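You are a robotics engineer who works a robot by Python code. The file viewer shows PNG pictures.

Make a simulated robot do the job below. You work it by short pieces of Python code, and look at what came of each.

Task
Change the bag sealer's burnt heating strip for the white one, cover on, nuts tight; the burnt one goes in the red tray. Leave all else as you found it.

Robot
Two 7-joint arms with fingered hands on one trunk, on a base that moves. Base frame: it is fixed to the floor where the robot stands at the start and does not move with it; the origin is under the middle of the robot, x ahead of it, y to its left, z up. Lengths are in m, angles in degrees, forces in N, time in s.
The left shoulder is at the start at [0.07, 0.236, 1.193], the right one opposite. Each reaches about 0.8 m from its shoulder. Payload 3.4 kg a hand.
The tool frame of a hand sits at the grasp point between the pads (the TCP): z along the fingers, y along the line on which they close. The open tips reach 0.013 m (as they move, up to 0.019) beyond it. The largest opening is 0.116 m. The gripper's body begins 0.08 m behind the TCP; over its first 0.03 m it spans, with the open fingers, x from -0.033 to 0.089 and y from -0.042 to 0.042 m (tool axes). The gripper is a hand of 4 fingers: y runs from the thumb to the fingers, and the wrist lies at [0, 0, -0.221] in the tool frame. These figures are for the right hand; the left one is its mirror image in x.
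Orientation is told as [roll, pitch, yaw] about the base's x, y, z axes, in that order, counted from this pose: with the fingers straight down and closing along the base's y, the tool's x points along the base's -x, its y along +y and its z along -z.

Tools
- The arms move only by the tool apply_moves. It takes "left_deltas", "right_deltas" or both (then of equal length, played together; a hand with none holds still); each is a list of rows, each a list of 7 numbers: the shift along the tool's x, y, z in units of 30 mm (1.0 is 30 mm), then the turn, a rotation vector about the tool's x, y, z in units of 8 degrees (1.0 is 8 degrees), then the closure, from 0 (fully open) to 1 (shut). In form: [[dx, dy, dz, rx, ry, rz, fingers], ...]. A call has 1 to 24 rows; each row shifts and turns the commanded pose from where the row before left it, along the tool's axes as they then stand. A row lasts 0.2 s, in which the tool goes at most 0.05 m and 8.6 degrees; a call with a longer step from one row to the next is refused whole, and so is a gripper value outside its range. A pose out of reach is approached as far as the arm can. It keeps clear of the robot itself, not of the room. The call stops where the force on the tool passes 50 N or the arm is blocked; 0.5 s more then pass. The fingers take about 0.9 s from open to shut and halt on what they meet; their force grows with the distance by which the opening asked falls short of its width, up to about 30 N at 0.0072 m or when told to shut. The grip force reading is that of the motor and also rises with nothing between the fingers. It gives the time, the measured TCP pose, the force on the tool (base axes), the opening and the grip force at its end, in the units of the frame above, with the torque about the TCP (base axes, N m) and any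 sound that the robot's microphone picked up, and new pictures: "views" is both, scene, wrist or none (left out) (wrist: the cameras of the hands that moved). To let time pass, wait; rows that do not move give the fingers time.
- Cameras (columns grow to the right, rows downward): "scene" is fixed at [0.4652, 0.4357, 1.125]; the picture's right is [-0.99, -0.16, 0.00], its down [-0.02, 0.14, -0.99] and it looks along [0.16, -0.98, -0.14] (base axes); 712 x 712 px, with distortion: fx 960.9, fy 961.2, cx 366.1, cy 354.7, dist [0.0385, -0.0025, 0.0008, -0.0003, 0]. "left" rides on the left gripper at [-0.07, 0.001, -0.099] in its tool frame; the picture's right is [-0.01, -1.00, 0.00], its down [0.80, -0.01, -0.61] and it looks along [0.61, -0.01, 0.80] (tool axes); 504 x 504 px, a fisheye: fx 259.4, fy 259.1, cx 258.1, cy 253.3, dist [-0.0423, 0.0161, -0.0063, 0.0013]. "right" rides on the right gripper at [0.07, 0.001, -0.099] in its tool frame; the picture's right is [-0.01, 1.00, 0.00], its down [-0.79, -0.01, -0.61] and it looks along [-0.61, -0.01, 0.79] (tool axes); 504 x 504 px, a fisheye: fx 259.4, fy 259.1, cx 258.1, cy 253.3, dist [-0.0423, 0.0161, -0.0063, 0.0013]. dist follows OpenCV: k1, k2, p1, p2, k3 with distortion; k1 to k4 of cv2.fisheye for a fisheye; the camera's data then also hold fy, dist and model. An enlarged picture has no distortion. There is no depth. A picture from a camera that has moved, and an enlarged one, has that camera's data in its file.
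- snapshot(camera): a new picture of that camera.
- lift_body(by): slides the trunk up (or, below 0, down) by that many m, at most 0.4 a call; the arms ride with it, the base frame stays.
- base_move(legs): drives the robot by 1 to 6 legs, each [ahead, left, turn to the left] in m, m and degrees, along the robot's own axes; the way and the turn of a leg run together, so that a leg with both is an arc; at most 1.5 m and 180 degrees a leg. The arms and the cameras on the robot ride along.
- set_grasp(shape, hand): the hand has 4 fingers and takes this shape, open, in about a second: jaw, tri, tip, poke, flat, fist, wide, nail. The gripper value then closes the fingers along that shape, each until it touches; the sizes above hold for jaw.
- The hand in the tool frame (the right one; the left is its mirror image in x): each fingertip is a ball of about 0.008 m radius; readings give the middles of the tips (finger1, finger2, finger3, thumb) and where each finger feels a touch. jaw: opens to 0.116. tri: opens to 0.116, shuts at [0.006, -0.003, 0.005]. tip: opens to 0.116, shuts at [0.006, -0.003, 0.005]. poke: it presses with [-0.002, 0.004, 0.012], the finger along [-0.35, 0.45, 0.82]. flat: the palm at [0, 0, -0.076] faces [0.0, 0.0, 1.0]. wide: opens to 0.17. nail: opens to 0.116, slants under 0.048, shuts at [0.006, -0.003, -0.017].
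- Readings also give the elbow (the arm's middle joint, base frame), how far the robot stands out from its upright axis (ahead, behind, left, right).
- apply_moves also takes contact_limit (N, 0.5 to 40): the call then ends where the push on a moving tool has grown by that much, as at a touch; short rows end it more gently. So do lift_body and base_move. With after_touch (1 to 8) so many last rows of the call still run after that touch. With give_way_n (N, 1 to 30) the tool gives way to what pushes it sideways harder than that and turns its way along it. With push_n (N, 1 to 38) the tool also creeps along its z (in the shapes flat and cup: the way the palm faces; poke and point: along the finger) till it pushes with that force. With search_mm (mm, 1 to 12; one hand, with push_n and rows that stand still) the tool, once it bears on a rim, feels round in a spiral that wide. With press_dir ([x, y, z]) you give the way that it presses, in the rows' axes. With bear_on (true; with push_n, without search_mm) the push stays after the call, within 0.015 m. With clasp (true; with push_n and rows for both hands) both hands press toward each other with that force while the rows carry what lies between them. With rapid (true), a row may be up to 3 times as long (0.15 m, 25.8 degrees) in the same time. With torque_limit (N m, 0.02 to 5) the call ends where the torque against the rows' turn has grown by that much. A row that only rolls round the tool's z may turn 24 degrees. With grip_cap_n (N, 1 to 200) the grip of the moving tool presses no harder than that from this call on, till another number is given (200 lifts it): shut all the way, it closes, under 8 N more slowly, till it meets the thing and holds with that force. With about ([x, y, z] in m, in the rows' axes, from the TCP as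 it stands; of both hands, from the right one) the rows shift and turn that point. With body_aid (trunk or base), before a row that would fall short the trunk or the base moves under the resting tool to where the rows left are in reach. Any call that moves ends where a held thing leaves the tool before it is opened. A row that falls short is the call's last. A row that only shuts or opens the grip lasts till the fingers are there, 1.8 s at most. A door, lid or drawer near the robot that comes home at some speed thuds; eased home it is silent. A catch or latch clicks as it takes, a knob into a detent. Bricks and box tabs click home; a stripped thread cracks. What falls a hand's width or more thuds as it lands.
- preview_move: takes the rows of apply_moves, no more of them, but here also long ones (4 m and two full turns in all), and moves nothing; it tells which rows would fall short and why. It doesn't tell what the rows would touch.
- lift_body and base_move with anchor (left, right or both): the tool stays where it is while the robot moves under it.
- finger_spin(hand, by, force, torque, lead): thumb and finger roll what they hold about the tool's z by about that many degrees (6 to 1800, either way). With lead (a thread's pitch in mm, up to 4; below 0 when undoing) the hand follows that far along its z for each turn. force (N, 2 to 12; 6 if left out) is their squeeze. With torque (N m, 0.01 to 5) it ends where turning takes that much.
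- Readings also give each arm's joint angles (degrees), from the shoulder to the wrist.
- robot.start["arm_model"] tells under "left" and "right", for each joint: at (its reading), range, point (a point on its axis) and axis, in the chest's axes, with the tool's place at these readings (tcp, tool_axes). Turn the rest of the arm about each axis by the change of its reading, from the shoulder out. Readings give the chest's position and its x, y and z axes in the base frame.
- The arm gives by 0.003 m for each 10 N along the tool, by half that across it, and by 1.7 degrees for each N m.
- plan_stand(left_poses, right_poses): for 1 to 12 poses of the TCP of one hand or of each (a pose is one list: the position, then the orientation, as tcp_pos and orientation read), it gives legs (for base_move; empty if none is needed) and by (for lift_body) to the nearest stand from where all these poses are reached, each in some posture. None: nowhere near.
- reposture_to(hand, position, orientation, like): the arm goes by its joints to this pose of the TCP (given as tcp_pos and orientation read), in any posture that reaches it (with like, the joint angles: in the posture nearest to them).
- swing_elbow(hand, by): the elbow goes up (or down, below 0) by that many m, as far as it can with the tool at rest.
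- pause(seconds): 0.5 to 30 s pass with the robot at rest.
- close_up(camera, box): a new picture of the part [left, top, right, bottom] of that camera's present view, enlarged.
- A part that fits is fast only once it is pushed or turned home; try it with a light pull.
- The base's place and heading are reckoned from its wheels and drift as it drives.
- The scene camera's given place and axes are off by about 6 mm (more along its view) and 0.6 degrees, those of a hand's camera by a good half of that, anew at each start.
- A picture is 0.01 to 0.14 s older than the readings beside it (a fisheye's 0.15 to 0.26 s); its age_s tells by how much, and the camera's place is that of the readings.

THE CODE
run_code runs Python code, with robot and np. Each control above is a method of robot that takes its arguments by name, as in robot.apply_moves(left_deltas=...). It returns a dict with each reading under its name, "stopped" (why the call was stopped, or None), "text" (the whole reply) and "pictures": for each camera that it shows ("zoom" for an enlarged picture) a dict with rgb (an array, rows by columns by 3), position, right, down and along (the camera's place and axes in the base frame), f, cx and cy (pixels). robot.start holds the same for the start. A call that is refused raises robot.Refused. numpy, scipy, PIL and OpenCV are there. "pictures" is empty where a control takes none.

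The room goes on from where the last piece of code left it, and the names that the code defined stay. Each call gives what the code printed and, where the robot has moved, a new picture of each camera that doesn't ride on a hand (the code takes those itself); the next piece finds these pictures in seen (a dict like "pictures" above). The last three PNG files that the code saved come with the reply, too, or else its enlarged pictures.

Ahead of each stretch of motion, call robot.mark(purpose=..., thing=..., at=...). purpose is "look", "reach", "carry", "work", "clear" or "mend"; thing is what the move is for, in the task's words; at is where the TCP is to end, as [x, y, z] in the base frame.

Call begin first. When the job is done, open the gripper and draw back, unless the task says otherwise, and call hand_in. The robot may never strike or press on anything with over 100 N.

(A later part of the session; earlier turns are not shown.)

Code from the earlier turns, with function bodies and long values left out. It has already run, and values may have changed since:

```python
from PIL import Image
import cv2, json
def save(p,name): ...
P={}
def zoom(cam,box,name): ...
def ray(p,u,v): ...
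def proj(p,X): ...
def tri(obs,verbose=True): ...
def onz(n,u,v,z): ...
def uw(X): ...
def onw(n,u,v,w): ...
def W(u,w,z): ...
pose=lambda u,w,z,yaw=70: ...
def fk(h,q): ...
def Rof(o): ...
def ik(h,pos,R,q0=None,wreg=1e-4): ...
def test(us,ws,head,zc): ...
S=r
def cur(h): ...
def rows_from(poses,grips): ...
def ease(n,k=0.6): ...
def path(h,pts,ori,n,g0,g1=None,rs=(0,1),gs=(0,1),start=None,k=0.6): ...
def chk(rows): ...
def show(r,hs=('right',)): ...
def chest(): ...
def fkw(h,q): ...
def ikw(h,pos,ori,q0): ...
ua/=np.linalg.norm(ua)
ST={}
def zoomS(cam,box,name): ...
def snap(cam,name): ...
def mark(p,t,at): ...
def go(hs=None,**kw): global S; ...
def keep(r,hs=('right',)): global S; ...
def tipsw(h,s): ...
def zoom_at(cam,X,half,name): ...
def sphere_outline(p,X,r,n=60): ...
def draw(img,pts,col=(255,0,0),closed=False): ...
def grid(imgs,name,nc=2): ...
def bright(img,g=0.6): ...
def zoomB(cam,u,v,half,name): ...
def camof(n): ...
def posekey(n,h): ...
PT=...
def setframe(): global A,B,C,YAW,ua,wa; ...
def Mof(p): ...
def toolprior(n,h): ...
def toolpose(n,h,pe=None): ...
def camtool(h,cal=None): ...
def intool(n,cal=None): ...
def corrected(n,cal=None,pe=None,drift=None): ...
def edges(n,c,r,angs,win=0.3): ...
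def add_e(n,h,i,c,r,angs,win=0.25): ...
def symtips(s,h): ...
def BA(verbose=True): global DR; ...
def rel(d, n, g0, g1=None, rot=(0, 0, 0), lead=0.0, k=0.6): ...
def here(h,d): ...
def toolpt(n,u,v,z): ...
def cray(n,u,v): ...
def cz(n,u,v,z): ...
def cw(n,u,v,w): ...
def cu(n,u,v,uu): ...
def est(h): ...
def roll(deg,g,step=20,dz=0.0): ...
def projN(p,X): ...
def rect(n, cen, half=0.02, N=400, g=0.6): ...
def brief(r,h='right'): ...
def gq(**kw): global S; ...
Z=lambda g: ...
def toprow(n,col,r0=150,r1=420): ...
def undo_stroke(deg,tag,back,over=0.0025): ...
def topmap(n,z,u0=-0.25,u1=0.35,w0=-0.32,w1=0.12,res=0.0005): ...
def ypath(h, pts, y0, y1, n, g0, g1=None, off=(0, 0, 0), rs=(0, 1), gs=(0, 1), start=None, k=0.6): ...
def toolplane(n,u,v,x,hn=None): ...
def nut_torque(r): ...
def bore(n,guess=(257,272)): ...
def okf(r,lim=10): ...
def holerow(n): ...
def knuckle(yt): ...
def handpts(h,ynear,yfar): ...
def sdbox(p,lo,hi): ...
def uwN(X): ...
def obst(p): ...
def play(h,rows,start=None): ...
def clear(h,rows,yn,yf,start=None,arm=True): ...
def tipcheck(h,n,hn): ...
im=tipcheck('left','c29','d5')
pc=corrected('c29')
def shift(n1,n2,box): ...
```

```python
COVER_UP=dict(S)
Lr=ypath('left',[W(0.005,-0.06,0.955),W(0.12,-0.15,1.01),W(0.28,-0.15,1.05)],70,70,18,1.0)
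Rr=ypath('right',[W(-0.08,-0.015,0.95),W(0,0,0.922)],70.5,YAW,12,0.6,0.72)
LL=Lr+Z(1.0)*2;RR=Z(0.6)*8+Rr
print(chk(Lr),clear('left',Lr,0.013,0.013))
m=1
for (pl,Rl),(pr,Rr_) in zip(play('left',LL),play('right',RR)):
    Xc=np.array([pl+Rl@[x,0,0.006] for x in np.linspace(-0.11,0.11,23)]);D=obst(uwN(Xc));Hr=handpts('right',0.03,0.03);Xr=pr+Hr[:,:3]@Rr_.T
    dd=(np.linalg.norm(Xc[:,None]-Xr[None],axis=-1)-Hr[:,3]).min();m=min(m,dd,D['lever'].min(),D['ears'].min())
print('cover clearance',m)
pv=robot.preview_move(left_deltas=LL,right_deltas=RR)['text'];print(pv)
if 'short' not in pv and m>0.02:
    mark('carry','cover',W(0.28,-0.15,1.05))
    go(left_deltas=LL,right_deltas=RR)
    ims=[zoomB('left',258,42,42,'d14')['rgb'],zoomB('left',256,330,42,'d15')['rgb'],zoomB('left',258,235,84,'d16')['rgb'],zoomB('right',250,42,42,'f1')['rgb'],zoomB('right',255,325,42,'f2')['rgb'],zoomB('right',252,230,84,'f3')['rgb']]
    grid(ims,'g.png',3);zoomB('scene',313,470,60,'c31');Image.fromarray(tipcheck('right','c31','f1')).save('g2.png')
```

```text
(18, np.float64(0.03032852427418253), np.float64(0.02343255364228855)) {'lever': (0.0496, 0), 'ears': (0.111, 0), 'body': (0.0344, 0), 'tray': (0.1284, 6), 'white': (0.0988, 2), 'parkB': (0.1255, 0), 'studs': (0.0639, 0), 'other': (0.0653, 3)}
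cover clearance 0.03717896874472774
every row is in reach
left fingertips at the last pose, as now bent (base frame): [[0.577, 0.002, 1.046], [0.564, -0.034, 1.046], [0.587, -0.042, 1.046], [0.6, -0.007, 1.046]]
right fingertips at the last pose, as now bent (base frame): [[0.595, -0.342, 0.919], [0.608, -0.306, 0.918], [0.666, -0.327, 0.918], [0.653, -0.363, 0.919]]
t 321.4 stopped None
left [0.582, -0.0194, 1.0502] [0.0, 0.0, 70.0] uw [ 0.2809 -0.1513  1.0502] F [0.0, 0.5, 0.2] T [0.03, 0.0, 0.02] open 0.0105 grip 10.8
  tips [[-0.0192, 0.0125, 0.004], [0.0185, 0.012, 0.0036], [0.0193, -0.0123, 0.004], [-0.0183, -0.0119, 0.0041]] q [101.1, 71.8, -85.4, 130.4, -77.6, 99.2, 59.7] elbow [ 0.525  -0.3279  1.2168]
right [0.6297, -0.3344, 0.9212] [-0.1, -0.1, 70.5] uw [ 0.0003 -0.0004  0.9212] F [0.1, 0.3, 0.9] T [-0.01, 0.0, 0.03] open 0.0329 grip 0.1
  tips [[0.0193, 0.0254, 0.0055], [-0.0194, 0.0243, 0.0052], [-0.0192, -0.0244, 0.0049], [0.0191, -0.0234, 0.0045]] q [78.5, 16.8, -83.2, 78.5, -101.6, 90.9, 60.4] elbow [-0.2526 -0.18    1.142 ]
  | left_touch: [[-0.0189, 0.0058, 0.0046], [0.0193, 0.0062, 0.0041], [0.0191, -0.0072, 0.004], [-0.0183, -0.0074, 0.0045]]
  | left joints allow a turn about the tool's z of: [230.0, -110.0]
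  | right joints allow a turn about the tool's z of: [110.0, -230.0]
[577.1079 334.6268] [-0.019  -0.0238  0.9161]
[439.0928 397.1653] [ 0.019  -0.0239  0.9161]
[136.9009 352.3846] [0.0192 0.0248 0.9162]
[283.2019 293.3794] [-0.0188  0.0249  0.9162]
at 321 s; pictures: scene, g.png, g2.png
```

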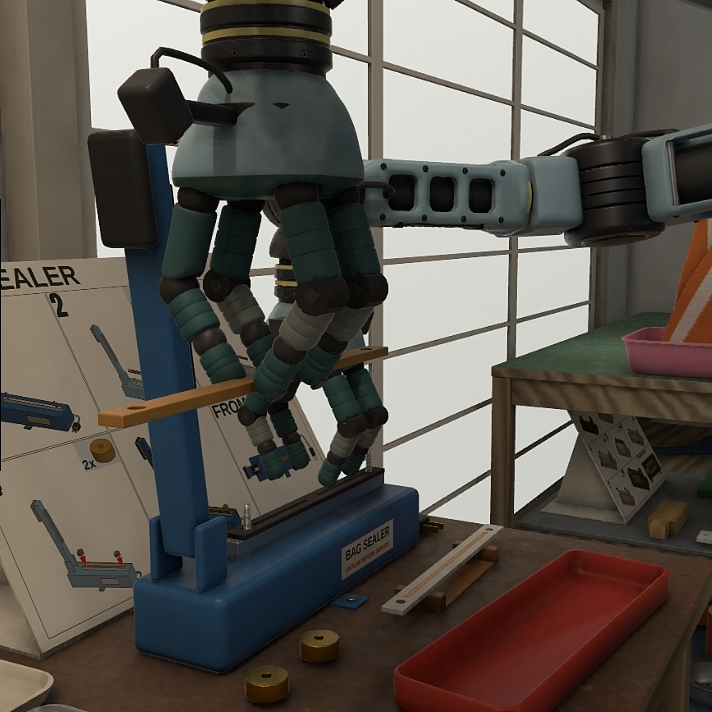

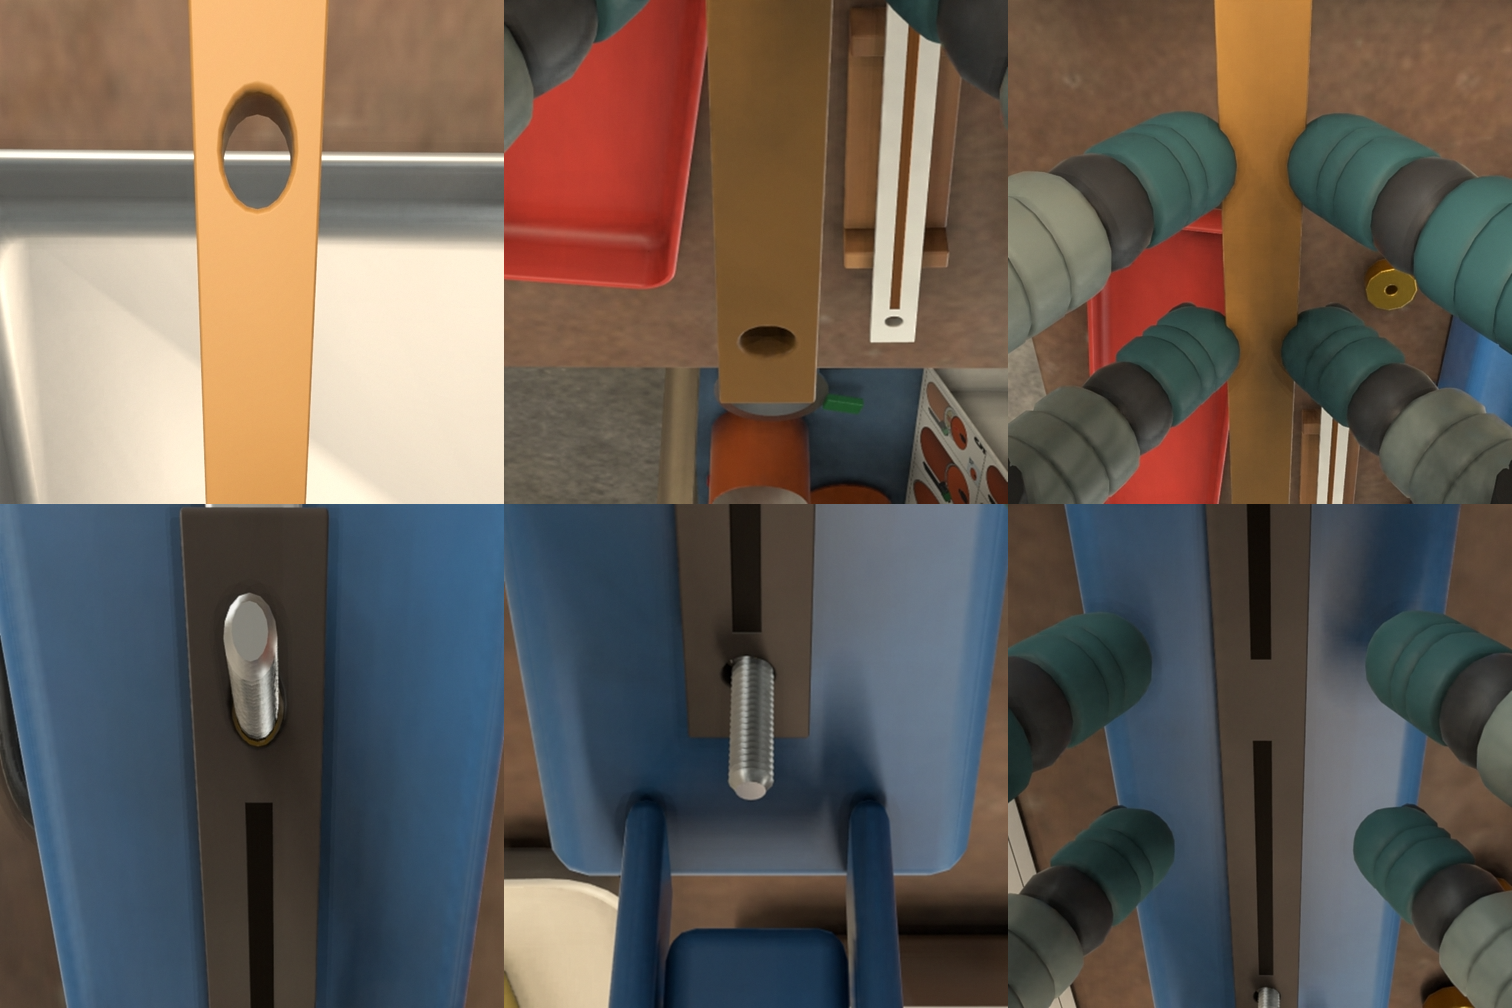

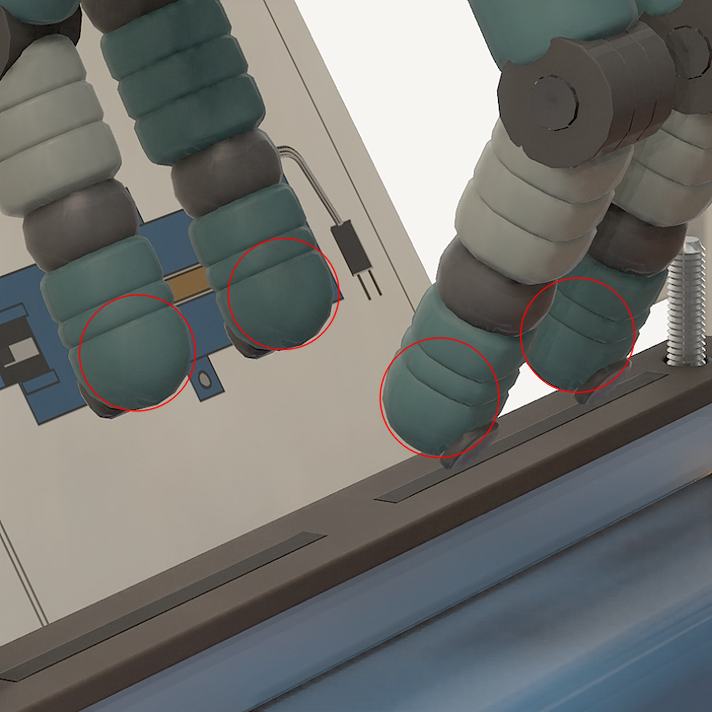

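```python
tp,R=toolpose('f1','right');zs=(R.T@(PT['tB']-tp))[2];print(zs)
a=toolpt('f1',248,128,zs);b=toolpt('f2',247,286,zs);print('studs',a,b,np.linalg.norm(a-b))
zst=zs+0.019
e=[toolpt('f1',181,5,zst),toolpt('f1',328,5,zst),toolpt('f2',186,233,zst),toolpt('f2',305,233,zst)];print(np.array(e))
ang=np.degrees(np.arctan2(a[1]-b[1],a[0]-b[0]));print(ang)
mark('reach','burnt strip',W(0,0,0.8945))
gq(right_deltas=rel([(a[0]+b[0])/2,(a[1]+b[1])/2,0.027],6,0.72,0.75,rot=(0,0,ang),lead=0.3),contact_limit=4)
ims=[zoomB('right',250,42,42,'f4')['rgb'],zoomB('right',255,335,42,'f5')['rgb'],zoomB('right',252,230,84,'f6')['rgb']]
grid(ims,'g.png',3);zoomB('scene',313,495,50,'c32');im=tipcheck('right','c32','f4');Image.fromarray(im).save('g2.png')
```

```text
0.00997408992498784
studs [0.0985 0.0004 0.01  ] [-0.0927 -0.0002  0.01  ] 0.19119881474122638
[[ 0.1135 -0.008   0.029 ]
 [ 0.1133  0.0098  0.029 ]
 [-0.107  -0.0098  0.029 ]
 [-0.107   0.0079  0.029 ]]
0.17574444681391152
t 323.1 None uw [-0.0023 -0.0013  0.8963] [0.1, 0.0, 70.0] F [0.8, 0.8, -0.5] None T [0.02, -0.01, -0.03] op 0.0296 g 0.1 q7 60.3 None []
[631.5899 356.5055] [-0.0215 -0.0237  0.8908]
[465.3132 439.7523] [ 0.0165 -0.0235  0.8908]
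[127.979  384.0957] [0.0163 0.0223 0.8908]
[303.2663 305.2524] [-0.0217  0.0221  0.8907]
at 323 s; pictures: scene, g.png, g2.png
```

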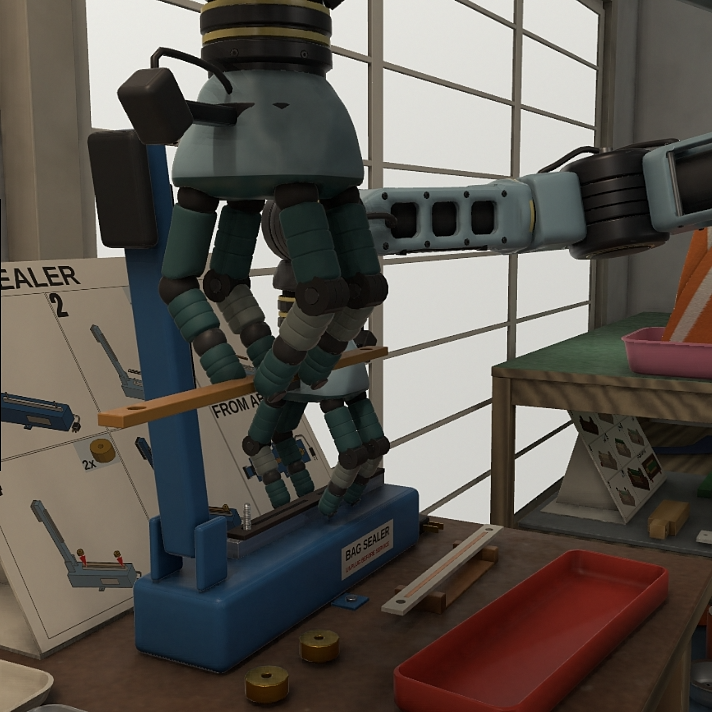

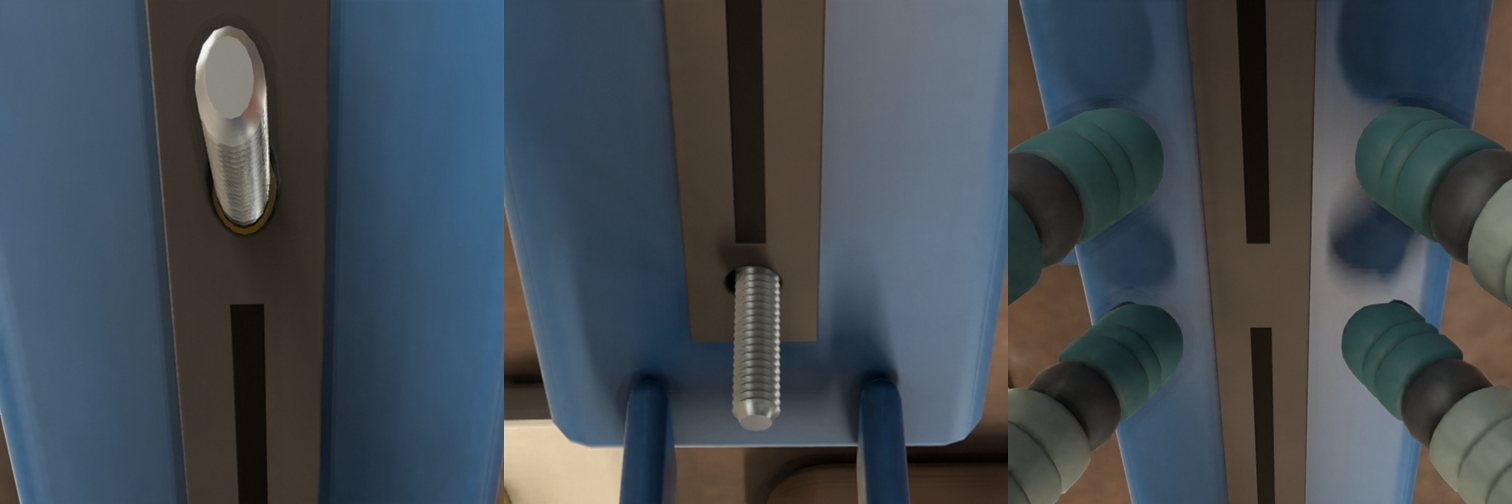

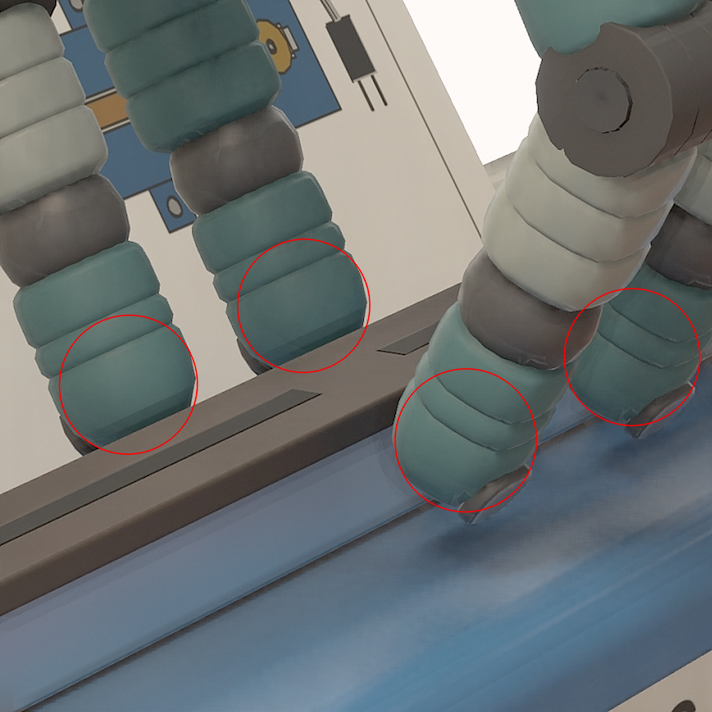

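```python
a=toolpt('f4',230,78,-0.0152);b=toolpt('f5',253,422,-0.0152);print('studs',a,b)
go(right_deltas=rel([0,(a[1]+b[1])/2,0.0018],2,0.75,0.8)+Z(1.0),grip_cap_n=12)
ims=[zoomB('right',250,42,42,'f7')['rgb'],zoomB('right',255,335,42,'f8')['rgb'],zoomB('right',252,230,84,'f9')['rgb']]
grid(ims,'g.png',3);zoomB('scene',313,495,50,'c33');im=tipcheck('right','c33','f7');Image.fromarray(im).save('g2.png')
```

```text
studs [ 0.0931  0.     -0.0152] [-0.0968  0.0009 -0.0152]
t 324.9 stopped None
right [0.628, -0.3374, 0.8938] [0.1, 0.0, 70.0] uw [-0.0031 -0.001   0.8938] F [-0.6, -0.8, -0.3] T [0.03, -0.02, -0.02] open 0.0165 grip 12.2
  tips [[0.0188, 0.0149, 0.004], [-0.0191, 0.0149, 0.0039], [-0.0199, -0.0139, 0.0038], [0.0191, -0.0136, 0.0033]] q [76.1, 17.0, -84.6, 77.6, -103.3, 88.2, 60.2] elbow [-0.2513 -0.1773  1.1307]
  | left_touch: [[-0.0192, 0.0065, 0.0043], [0.0188, 0.0061, 0.0046], [0.0188, -0.0073, 0.0045], [-0.0189, -0.0074, 0.0041]]
  | right_touch: [[0.019, 0.0091, 0.0039], [-0.0187, 0.0088, 0.0035], [-0.0196, -0.0091, 0.0037], [0.0186, -0.0086, 0.0031]]
  | right joints allow a turn about the tool's z of: [110.0, -230.0]
[568.6756 366.3841] [-0.0222 -0.0147  0.8881]
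[400.7899 449.7399] [ 0.0158 -0.0145  0.8881]
[190.1445 414.5309] [0.0157 0.0141 0.8881]
[363.6416 333.957 ] [-0.0223  0.0139  0.8881]
at 325 s; pictures: scene, g.png, g2.png
```

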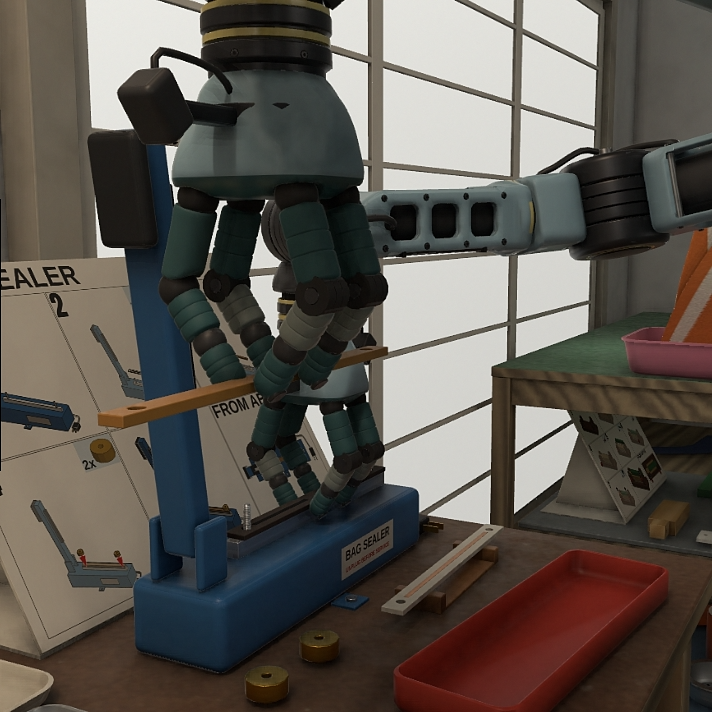

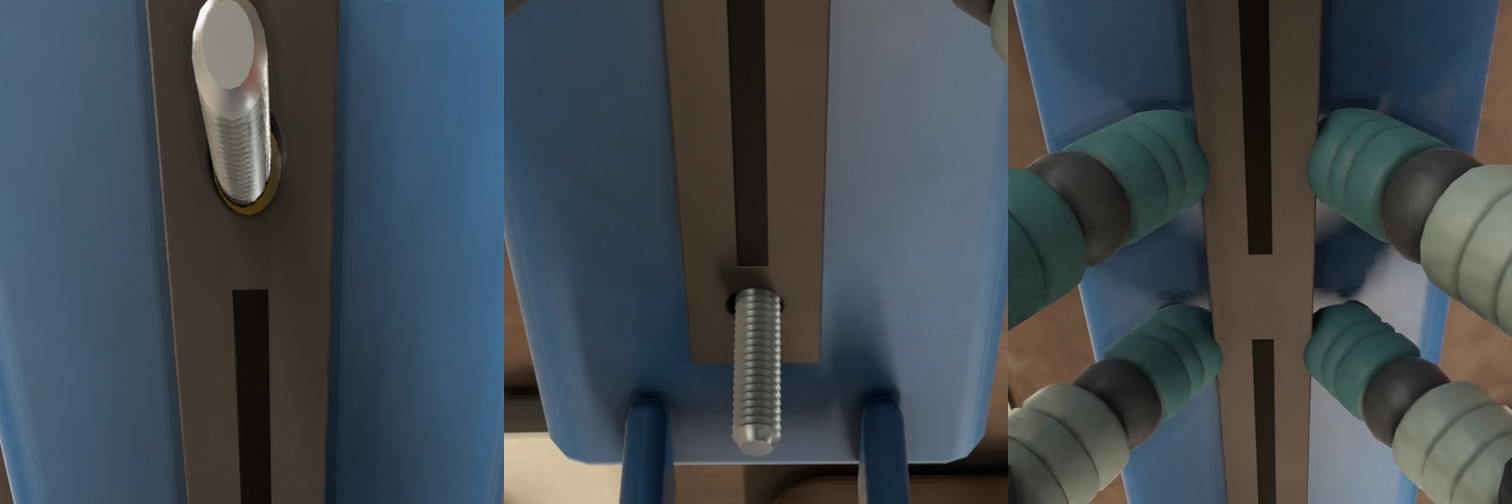

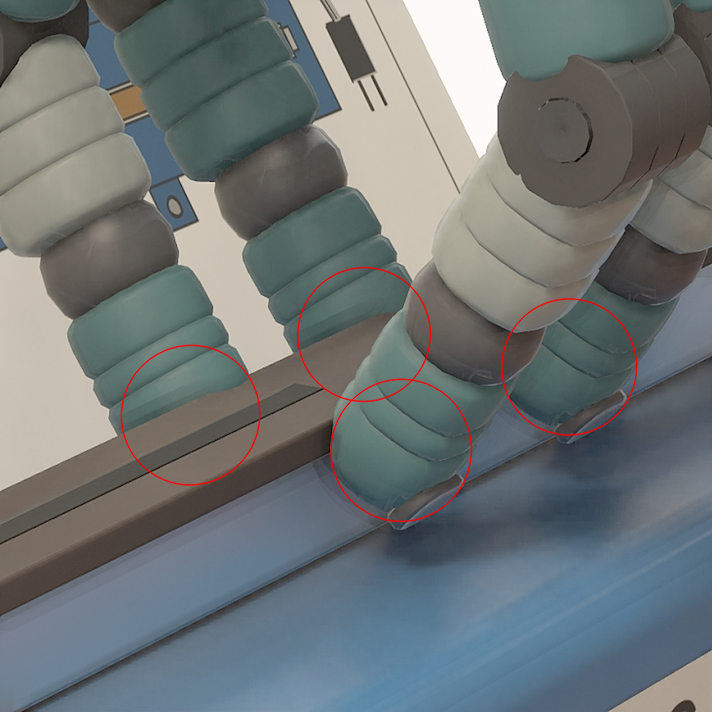

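```python
STRIP_GRIP=dict(S)
mark('carry','burnt strip',W(0.03,-0.208,0.835))
go(right_deltas=rel([0,-0.0003,-0.028],7,1.0),contact_limit=6)
ims=[zoomB('right',250,42,42,'f10')['rgb'],zoomB('right',255,335,42,'f11')['rgb'],zoomB('right',252,230,84,'f12')['rgb'],zoomB('left',258,42,42,'d17')['rgb'],zoomB('left',256,330,42,'d18')['rgb'],zoomB('right',430,190,70,'f13')['rgb']]
grid(ims,'g.png',3);zoomB('scene',310,470,90,'c34');save(P['c34'],'g2.png');snap('right','r7')
STRIP_UP=dict(S)
```

```text
t 326.8 stopped None
right [0.6306, -0.3367, 0.9209] [0.1, 0.0, 70.0] uw [-0.0016  0.0012  0.9209] F [0.0, 0.0, -0.1] T [-0.03, -0.02, 0.01] open 0.0159 grip 11.7
  tips [[0.0188, 0.0149, 0.004], [-0.0191, 0.0149, 0.0039], [-0.0199, -0.0139, 0.0038], [0.0185, -0.0135, 0.0041]] q [78.5, 17.4, -83.1, 78.9, -101.5, 91.0, 60.8] elbow [-0.2521 -0.1763  1.1454]
  | left_touch: [[-0.0192, 0.0066, 0.0039], [0.0188, 0.0059, 0.0042], [0.0188, -0.0074, 0.0041], [-0.0186, -0.0067, 0.0044]]
  | right_touch: [[0.0191, 0.009, 0.004], [-0.0191, 0.0085, 0.0041], [-0.0197, -0.0089, 0.0043], [0.0196, -0.009, 0.0041]]
  | right joints allow a turn about the tool's z of: [110.0, -230.0]
at 327 s; pictures: scene, g.png, g2.png, r7.png
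```

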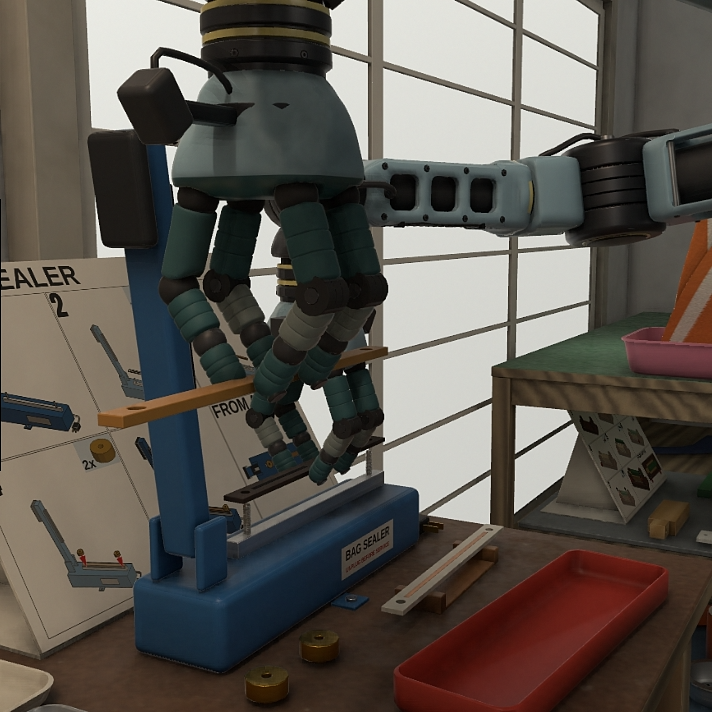

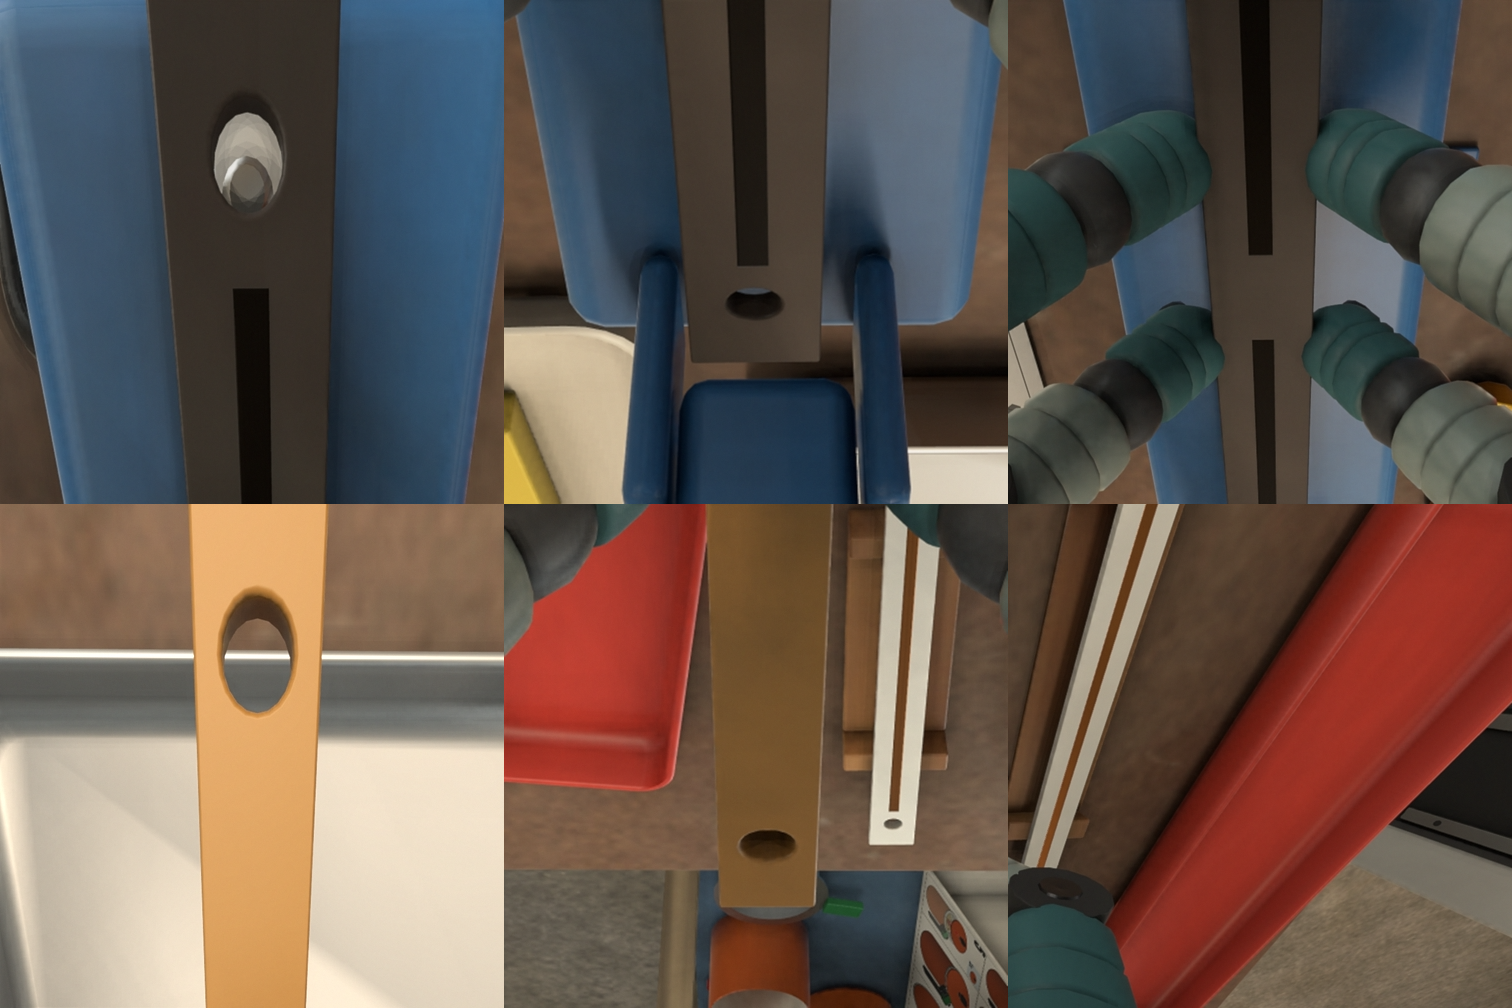

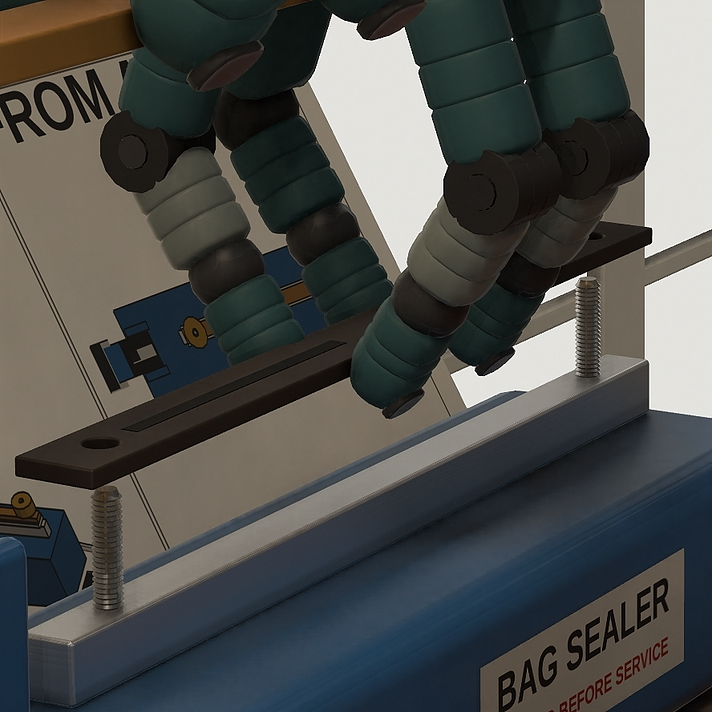

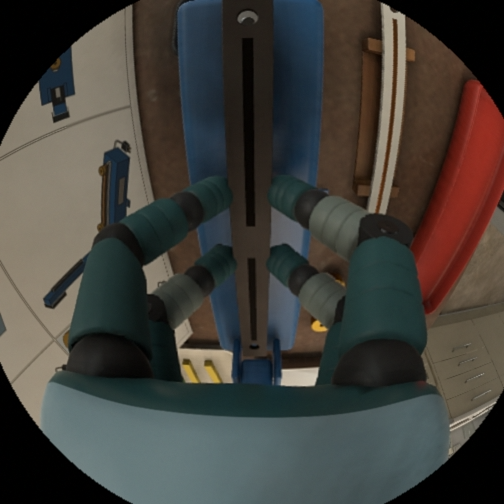

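```python
def ctri(obs):
    Am=np.zeros((3,3));b=np.zeros(3);Rr=[]
    for n,u,v in obs:
        o,d=cray(n,u,v);M=np.eye(3)-np.outer(d,d);Am+=M;b+=M@o;Rr.append((o,d))
    X=np.linalg.solve(Am,b);return X,np.round([np.linalg.norm(np.cross(X-o,d))*1000 for o,d in Rr],1)
pc=corrected('a3')
for z in (0.842,0.846):
    print(z,[uw(cz('a3',u,v,z)).round(4) for u,v in [(72,236),(410,274),(75,342),(395,373),(50,290),(418,325)]])
    print(z,[uw(cz('scene0',u,v,z)).round(4) for u,v in [(566,551),(400,668),(667,572),(520,707)]])
TY=65.3
rows=ypath('right',[W(0.005,-0.06,0.925),W(0.028,-0.18,0.905),W(0.032,-0.207,0.865)],70,TY,13,1.0)
print(chk(rows),clear('right',rows,0.016,0.016))
pv=robot.preview_move(right_deltas=rows)['text'];print(pv)
if 'short' not in pv:
    gq(right_deltas=rows);snap('right','r8');zoomB('scene',540,610,100,'c35');save(P['c35'],'g2.png')
```

```text
0.842 [array([ 0.1421, -0.1465,  0.842 ]), array([-0.0982, -0.1757,  0.842 ]), array([ 0.1651, -0.2394,  0.842 ]), array([-0.0943, -0.2704,  0.842 ]), array([ 0.1707, -0.1908,  0.842 ]), array([-0.1087, -0.2213,  0.842 ])]
0.842 [array([-0.1087, -0.1826,  0.842 ]), array([ 0.1501, -0.155 ,  0.842 ]), array([-0.1001, -0.2671,  0.842 ]), array([ 0.1601, -0.2371,  0.842 ])]
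0.846 [array([ 0.1401, -0.1445,  0.846 ]), array([-0.0976, -0.1734,  0.846 ]), array([ 0.1629, -0.2365,  0.846 ]), array([-0.0937, -0.2671,  0.846 ]), array([ 0.1684, -0.1884,  0.846 ]), array([-0.1079, -0.2185,  0.846 ])]
0.846 [array([-0.0976, -0.1859,  0.846 ]), array([ 0.1575, -0.1586,  0.846 ]), array([-0.0891, -0.2691,  0.846 ]), array([ 0.1673, -0.2395,  0.846 ])]
(13, np.float64(0.02527911438745827), np.float64(0.4703375576640931)) {'lever': (0.108, 3), 'ears': (0.114, 6), 'body': (0.0304, 0), 'tray': (0.0076, 13), 'white': (0.0657, 8), 'parkB': (0.1005, 7), 'studs': (0.0632, 1), 'other': (0.142, 10)}
every row is in reach
right fingertips at the last pose, as now bent (base frame): [[0.423, -0.246, 0.862], [0.439, -0.212, 0.862], [0.465, -0.224, 0.862], [0.45, -0.259, 0.862]]
t 330.0 None uw [ 0.0312 -0.2077  0.8668] [-0.1, 0.1, 65.5] F [-0.5, -0.1, -1.2] None T [-0.01, -0.01, 0.0] op 0.0159 g 11.4 q7 102.4 [[0.0188, 0.0092, 0.0043], [-0.0192, 0.0086, 0.0038], [-0.0187, -0.0093, 0.0038], [0.0189, -0.0093, 0.0043]] []
at 330 s; pictures: scene, r8.png, g2.png
```

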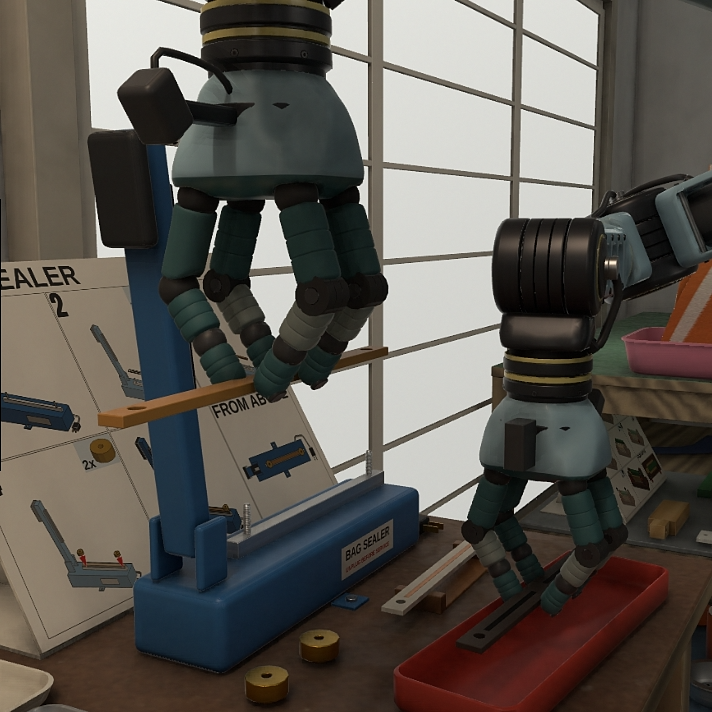

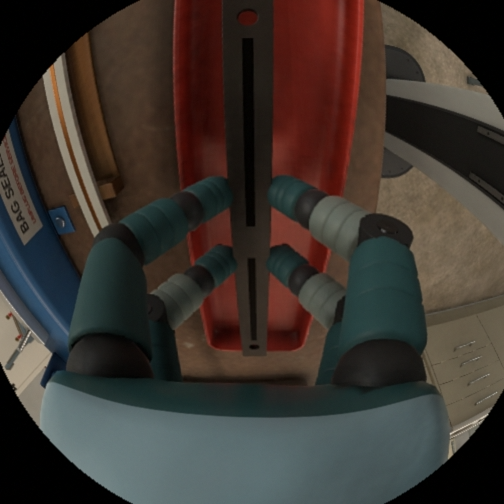

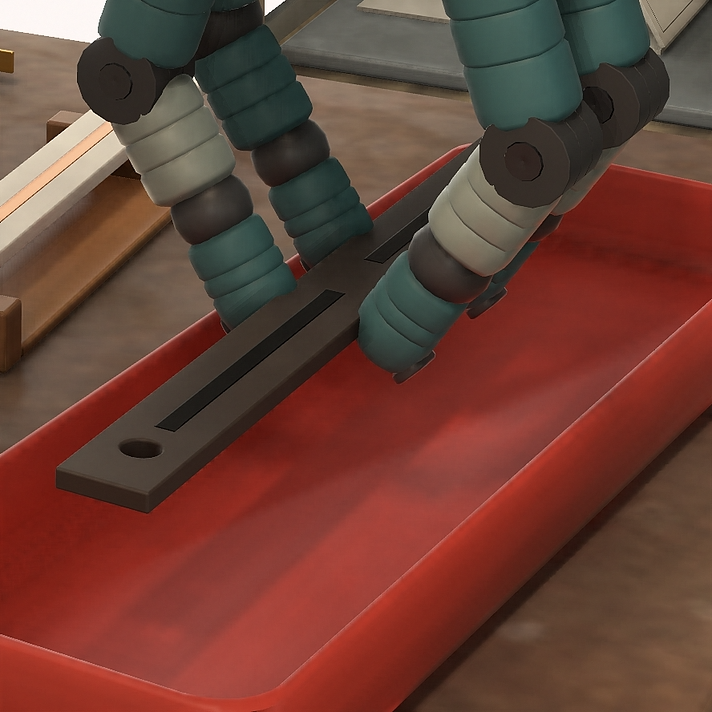

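```python
tp,R=toolpose('r8','right');zz=tp[2]-0.842
pts=np.array([toolpt('r8',u,v,zz) for u,v in [(174,70),(363,40),(178,150),(352,150),(203,325),(312,325),(256,352)]]);print(tp,pts)
yc=(pts[2,1]+pts[3,1])/2
rows=rel([0,yc,0.018],4,1.0,lead=0.4)+[[0,0,0.002/0.03,0,0,0,1.0]]*5
gq(right_deltas=rows,contact_limit=2)
snap('right','r9');zoomB('scene',540,610,100,'c36');save(P['c36'],'g2.png')
```

```text
[ 0.4451 -0.2358  0.8653] [[ 0.0763 -0.0341  0.0233]
 [ 0.0937  0.0522  0.0233]
 [ 0.0351 -0.0355  0.0233]
 [ 0.0353  0.0503  0.0233]
 [-0.1013 -0.0414  0.0233]
 [-0.1014  0.0458  0.0233]
 [-0.1422  0.0006  0.0233]]
t 332.3 None uw [ 0.0306 -0.2149  0.8375] [-0.1, 0.0, 65.5] F [-0.7, 0.1, 1.1] None T [0.06, -0.02, -0.01] op 0.0159 g 12.4 q7 102.6 [[0.0193, 0.0088, 0.0037], [-0.0186, 0.0098, 0.0049], [-0.0187, -0.0095, 0.0052], [0.0192, -0.0089, 0.0044]] []
at 332 s; pictures: scene, r9.png, g2.png
```

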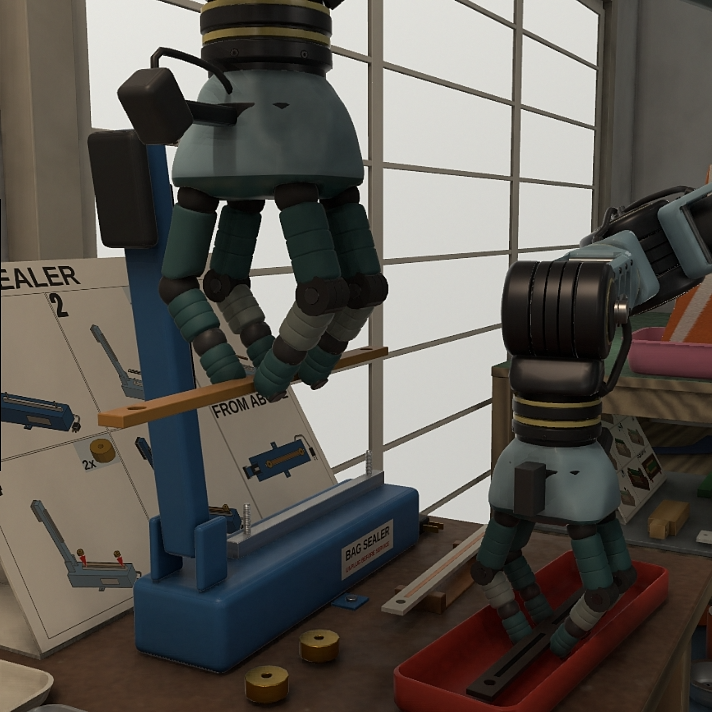

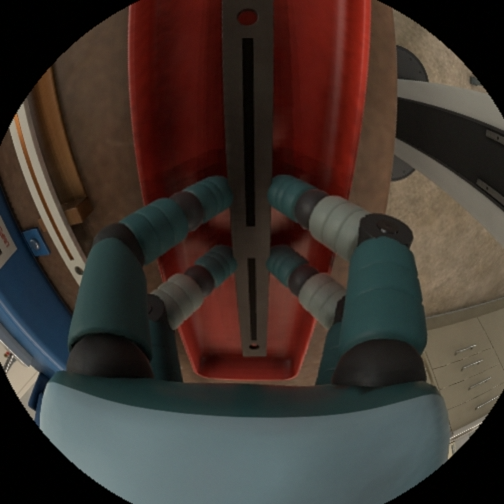

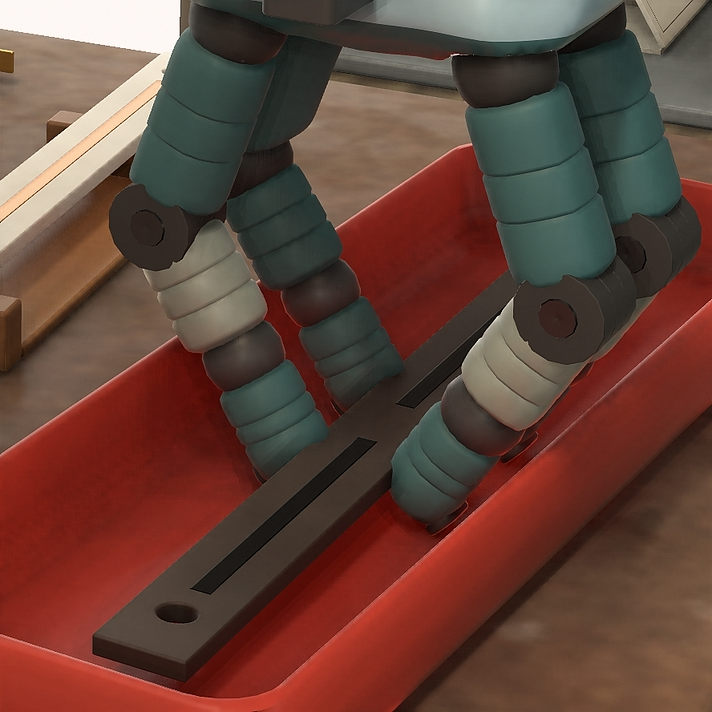

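```python
mark('clear','burnt strip',here('right',[0,0,-0.04]))
gq(right_deltas=[[0,0,-0.0005/0.03,0,0,0,0.85],[0,0,-0.0005/0.03,0,0,0,0.78],[0,0,0,0,0,0,0.78]])
zoomB('scene',540,610,100,'c37');save(P['c37'],'g3.png')
hc=(PT['h1']+PT['h2'])/2;hd=PT['h1']-PT['h2'];WY=float(np.degrees(np.arctan2(hd[1],hd[0])));print(uw(hc),WY)
tw=hc-0.003*ua;tw[2]=0.866
rows=ypath('right',[W(0.03,-0.2145,0.865),W(0.0,-0.17,0.885),W(-0.047,-0.108,0.882),tw],65.5,WY,13,0.78,0.73,gs=(0.3,1))
print(chk(rows),clear('right',rows,0.022,0.022))
mark('reach','white strip',np.r_[tw[:2],0.84])
gq(right_deltas=rows)
ims=[zoomB('right',250,52,42,'f14')['rgb'],zoomB('right',255,315,42,'f15')['rgb'],zoomB('right',252,230,84,'f16')['rgb']]
grid(ims,'g.png',3);zoomB('scene',445,545,70,'c38');im=tipcheck('right','c38','f14');Image.fromarray(im).save('g2.png')
```

```text
t 333.5 None uw [ 0.0311 -0.2151  0.8379] [-0.1, 0.1, 65.5] F [0.3, -0.5, 0.5] None T [0.03, 0.01, -0.02] op 0.0261 g 0.1 q7 102.6 [None, [-0.0183, 0.0371, -0.0069], None, None] []
[-0.0488 -0.1019  0.8376] 71.49868036619672
(13, np.float64(0.021383289853506304), np.float64(0.6021024350243113)) {'lever': (0.1591, 7), 'ears': (0.1487, 7), 'body': (0.0214, 13), 'tray': (-0.0197, 0), 'white': (0.0171, 13), 'parkB': (0.0936, 0), 'studs': (0.0438, 13), 'other': (0.154, 3)}
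t 336.6 None uw [-0.0508 -0.1041  0.8686] [0.3, 0.1, 71.5] F [0.5, -0.1, -1.1] None T [0.0, -0.02, 0.0] op 0.0324 g 0.0 q7 72.9 None []
[570.5897 282.3367] [-0.0704 -0.1264  0.8621]
[486.2208 350.93  ] [-0.0324 -0.1271  0.8621]
[218.8308 308.5947] [-0.0315 -0.0808  0.8618]
[311.8255 243.4646] [-0.0695 -0.0801  0.8619]
at 337 s; pictures: scene, g3.png, g.png, g2.png
```

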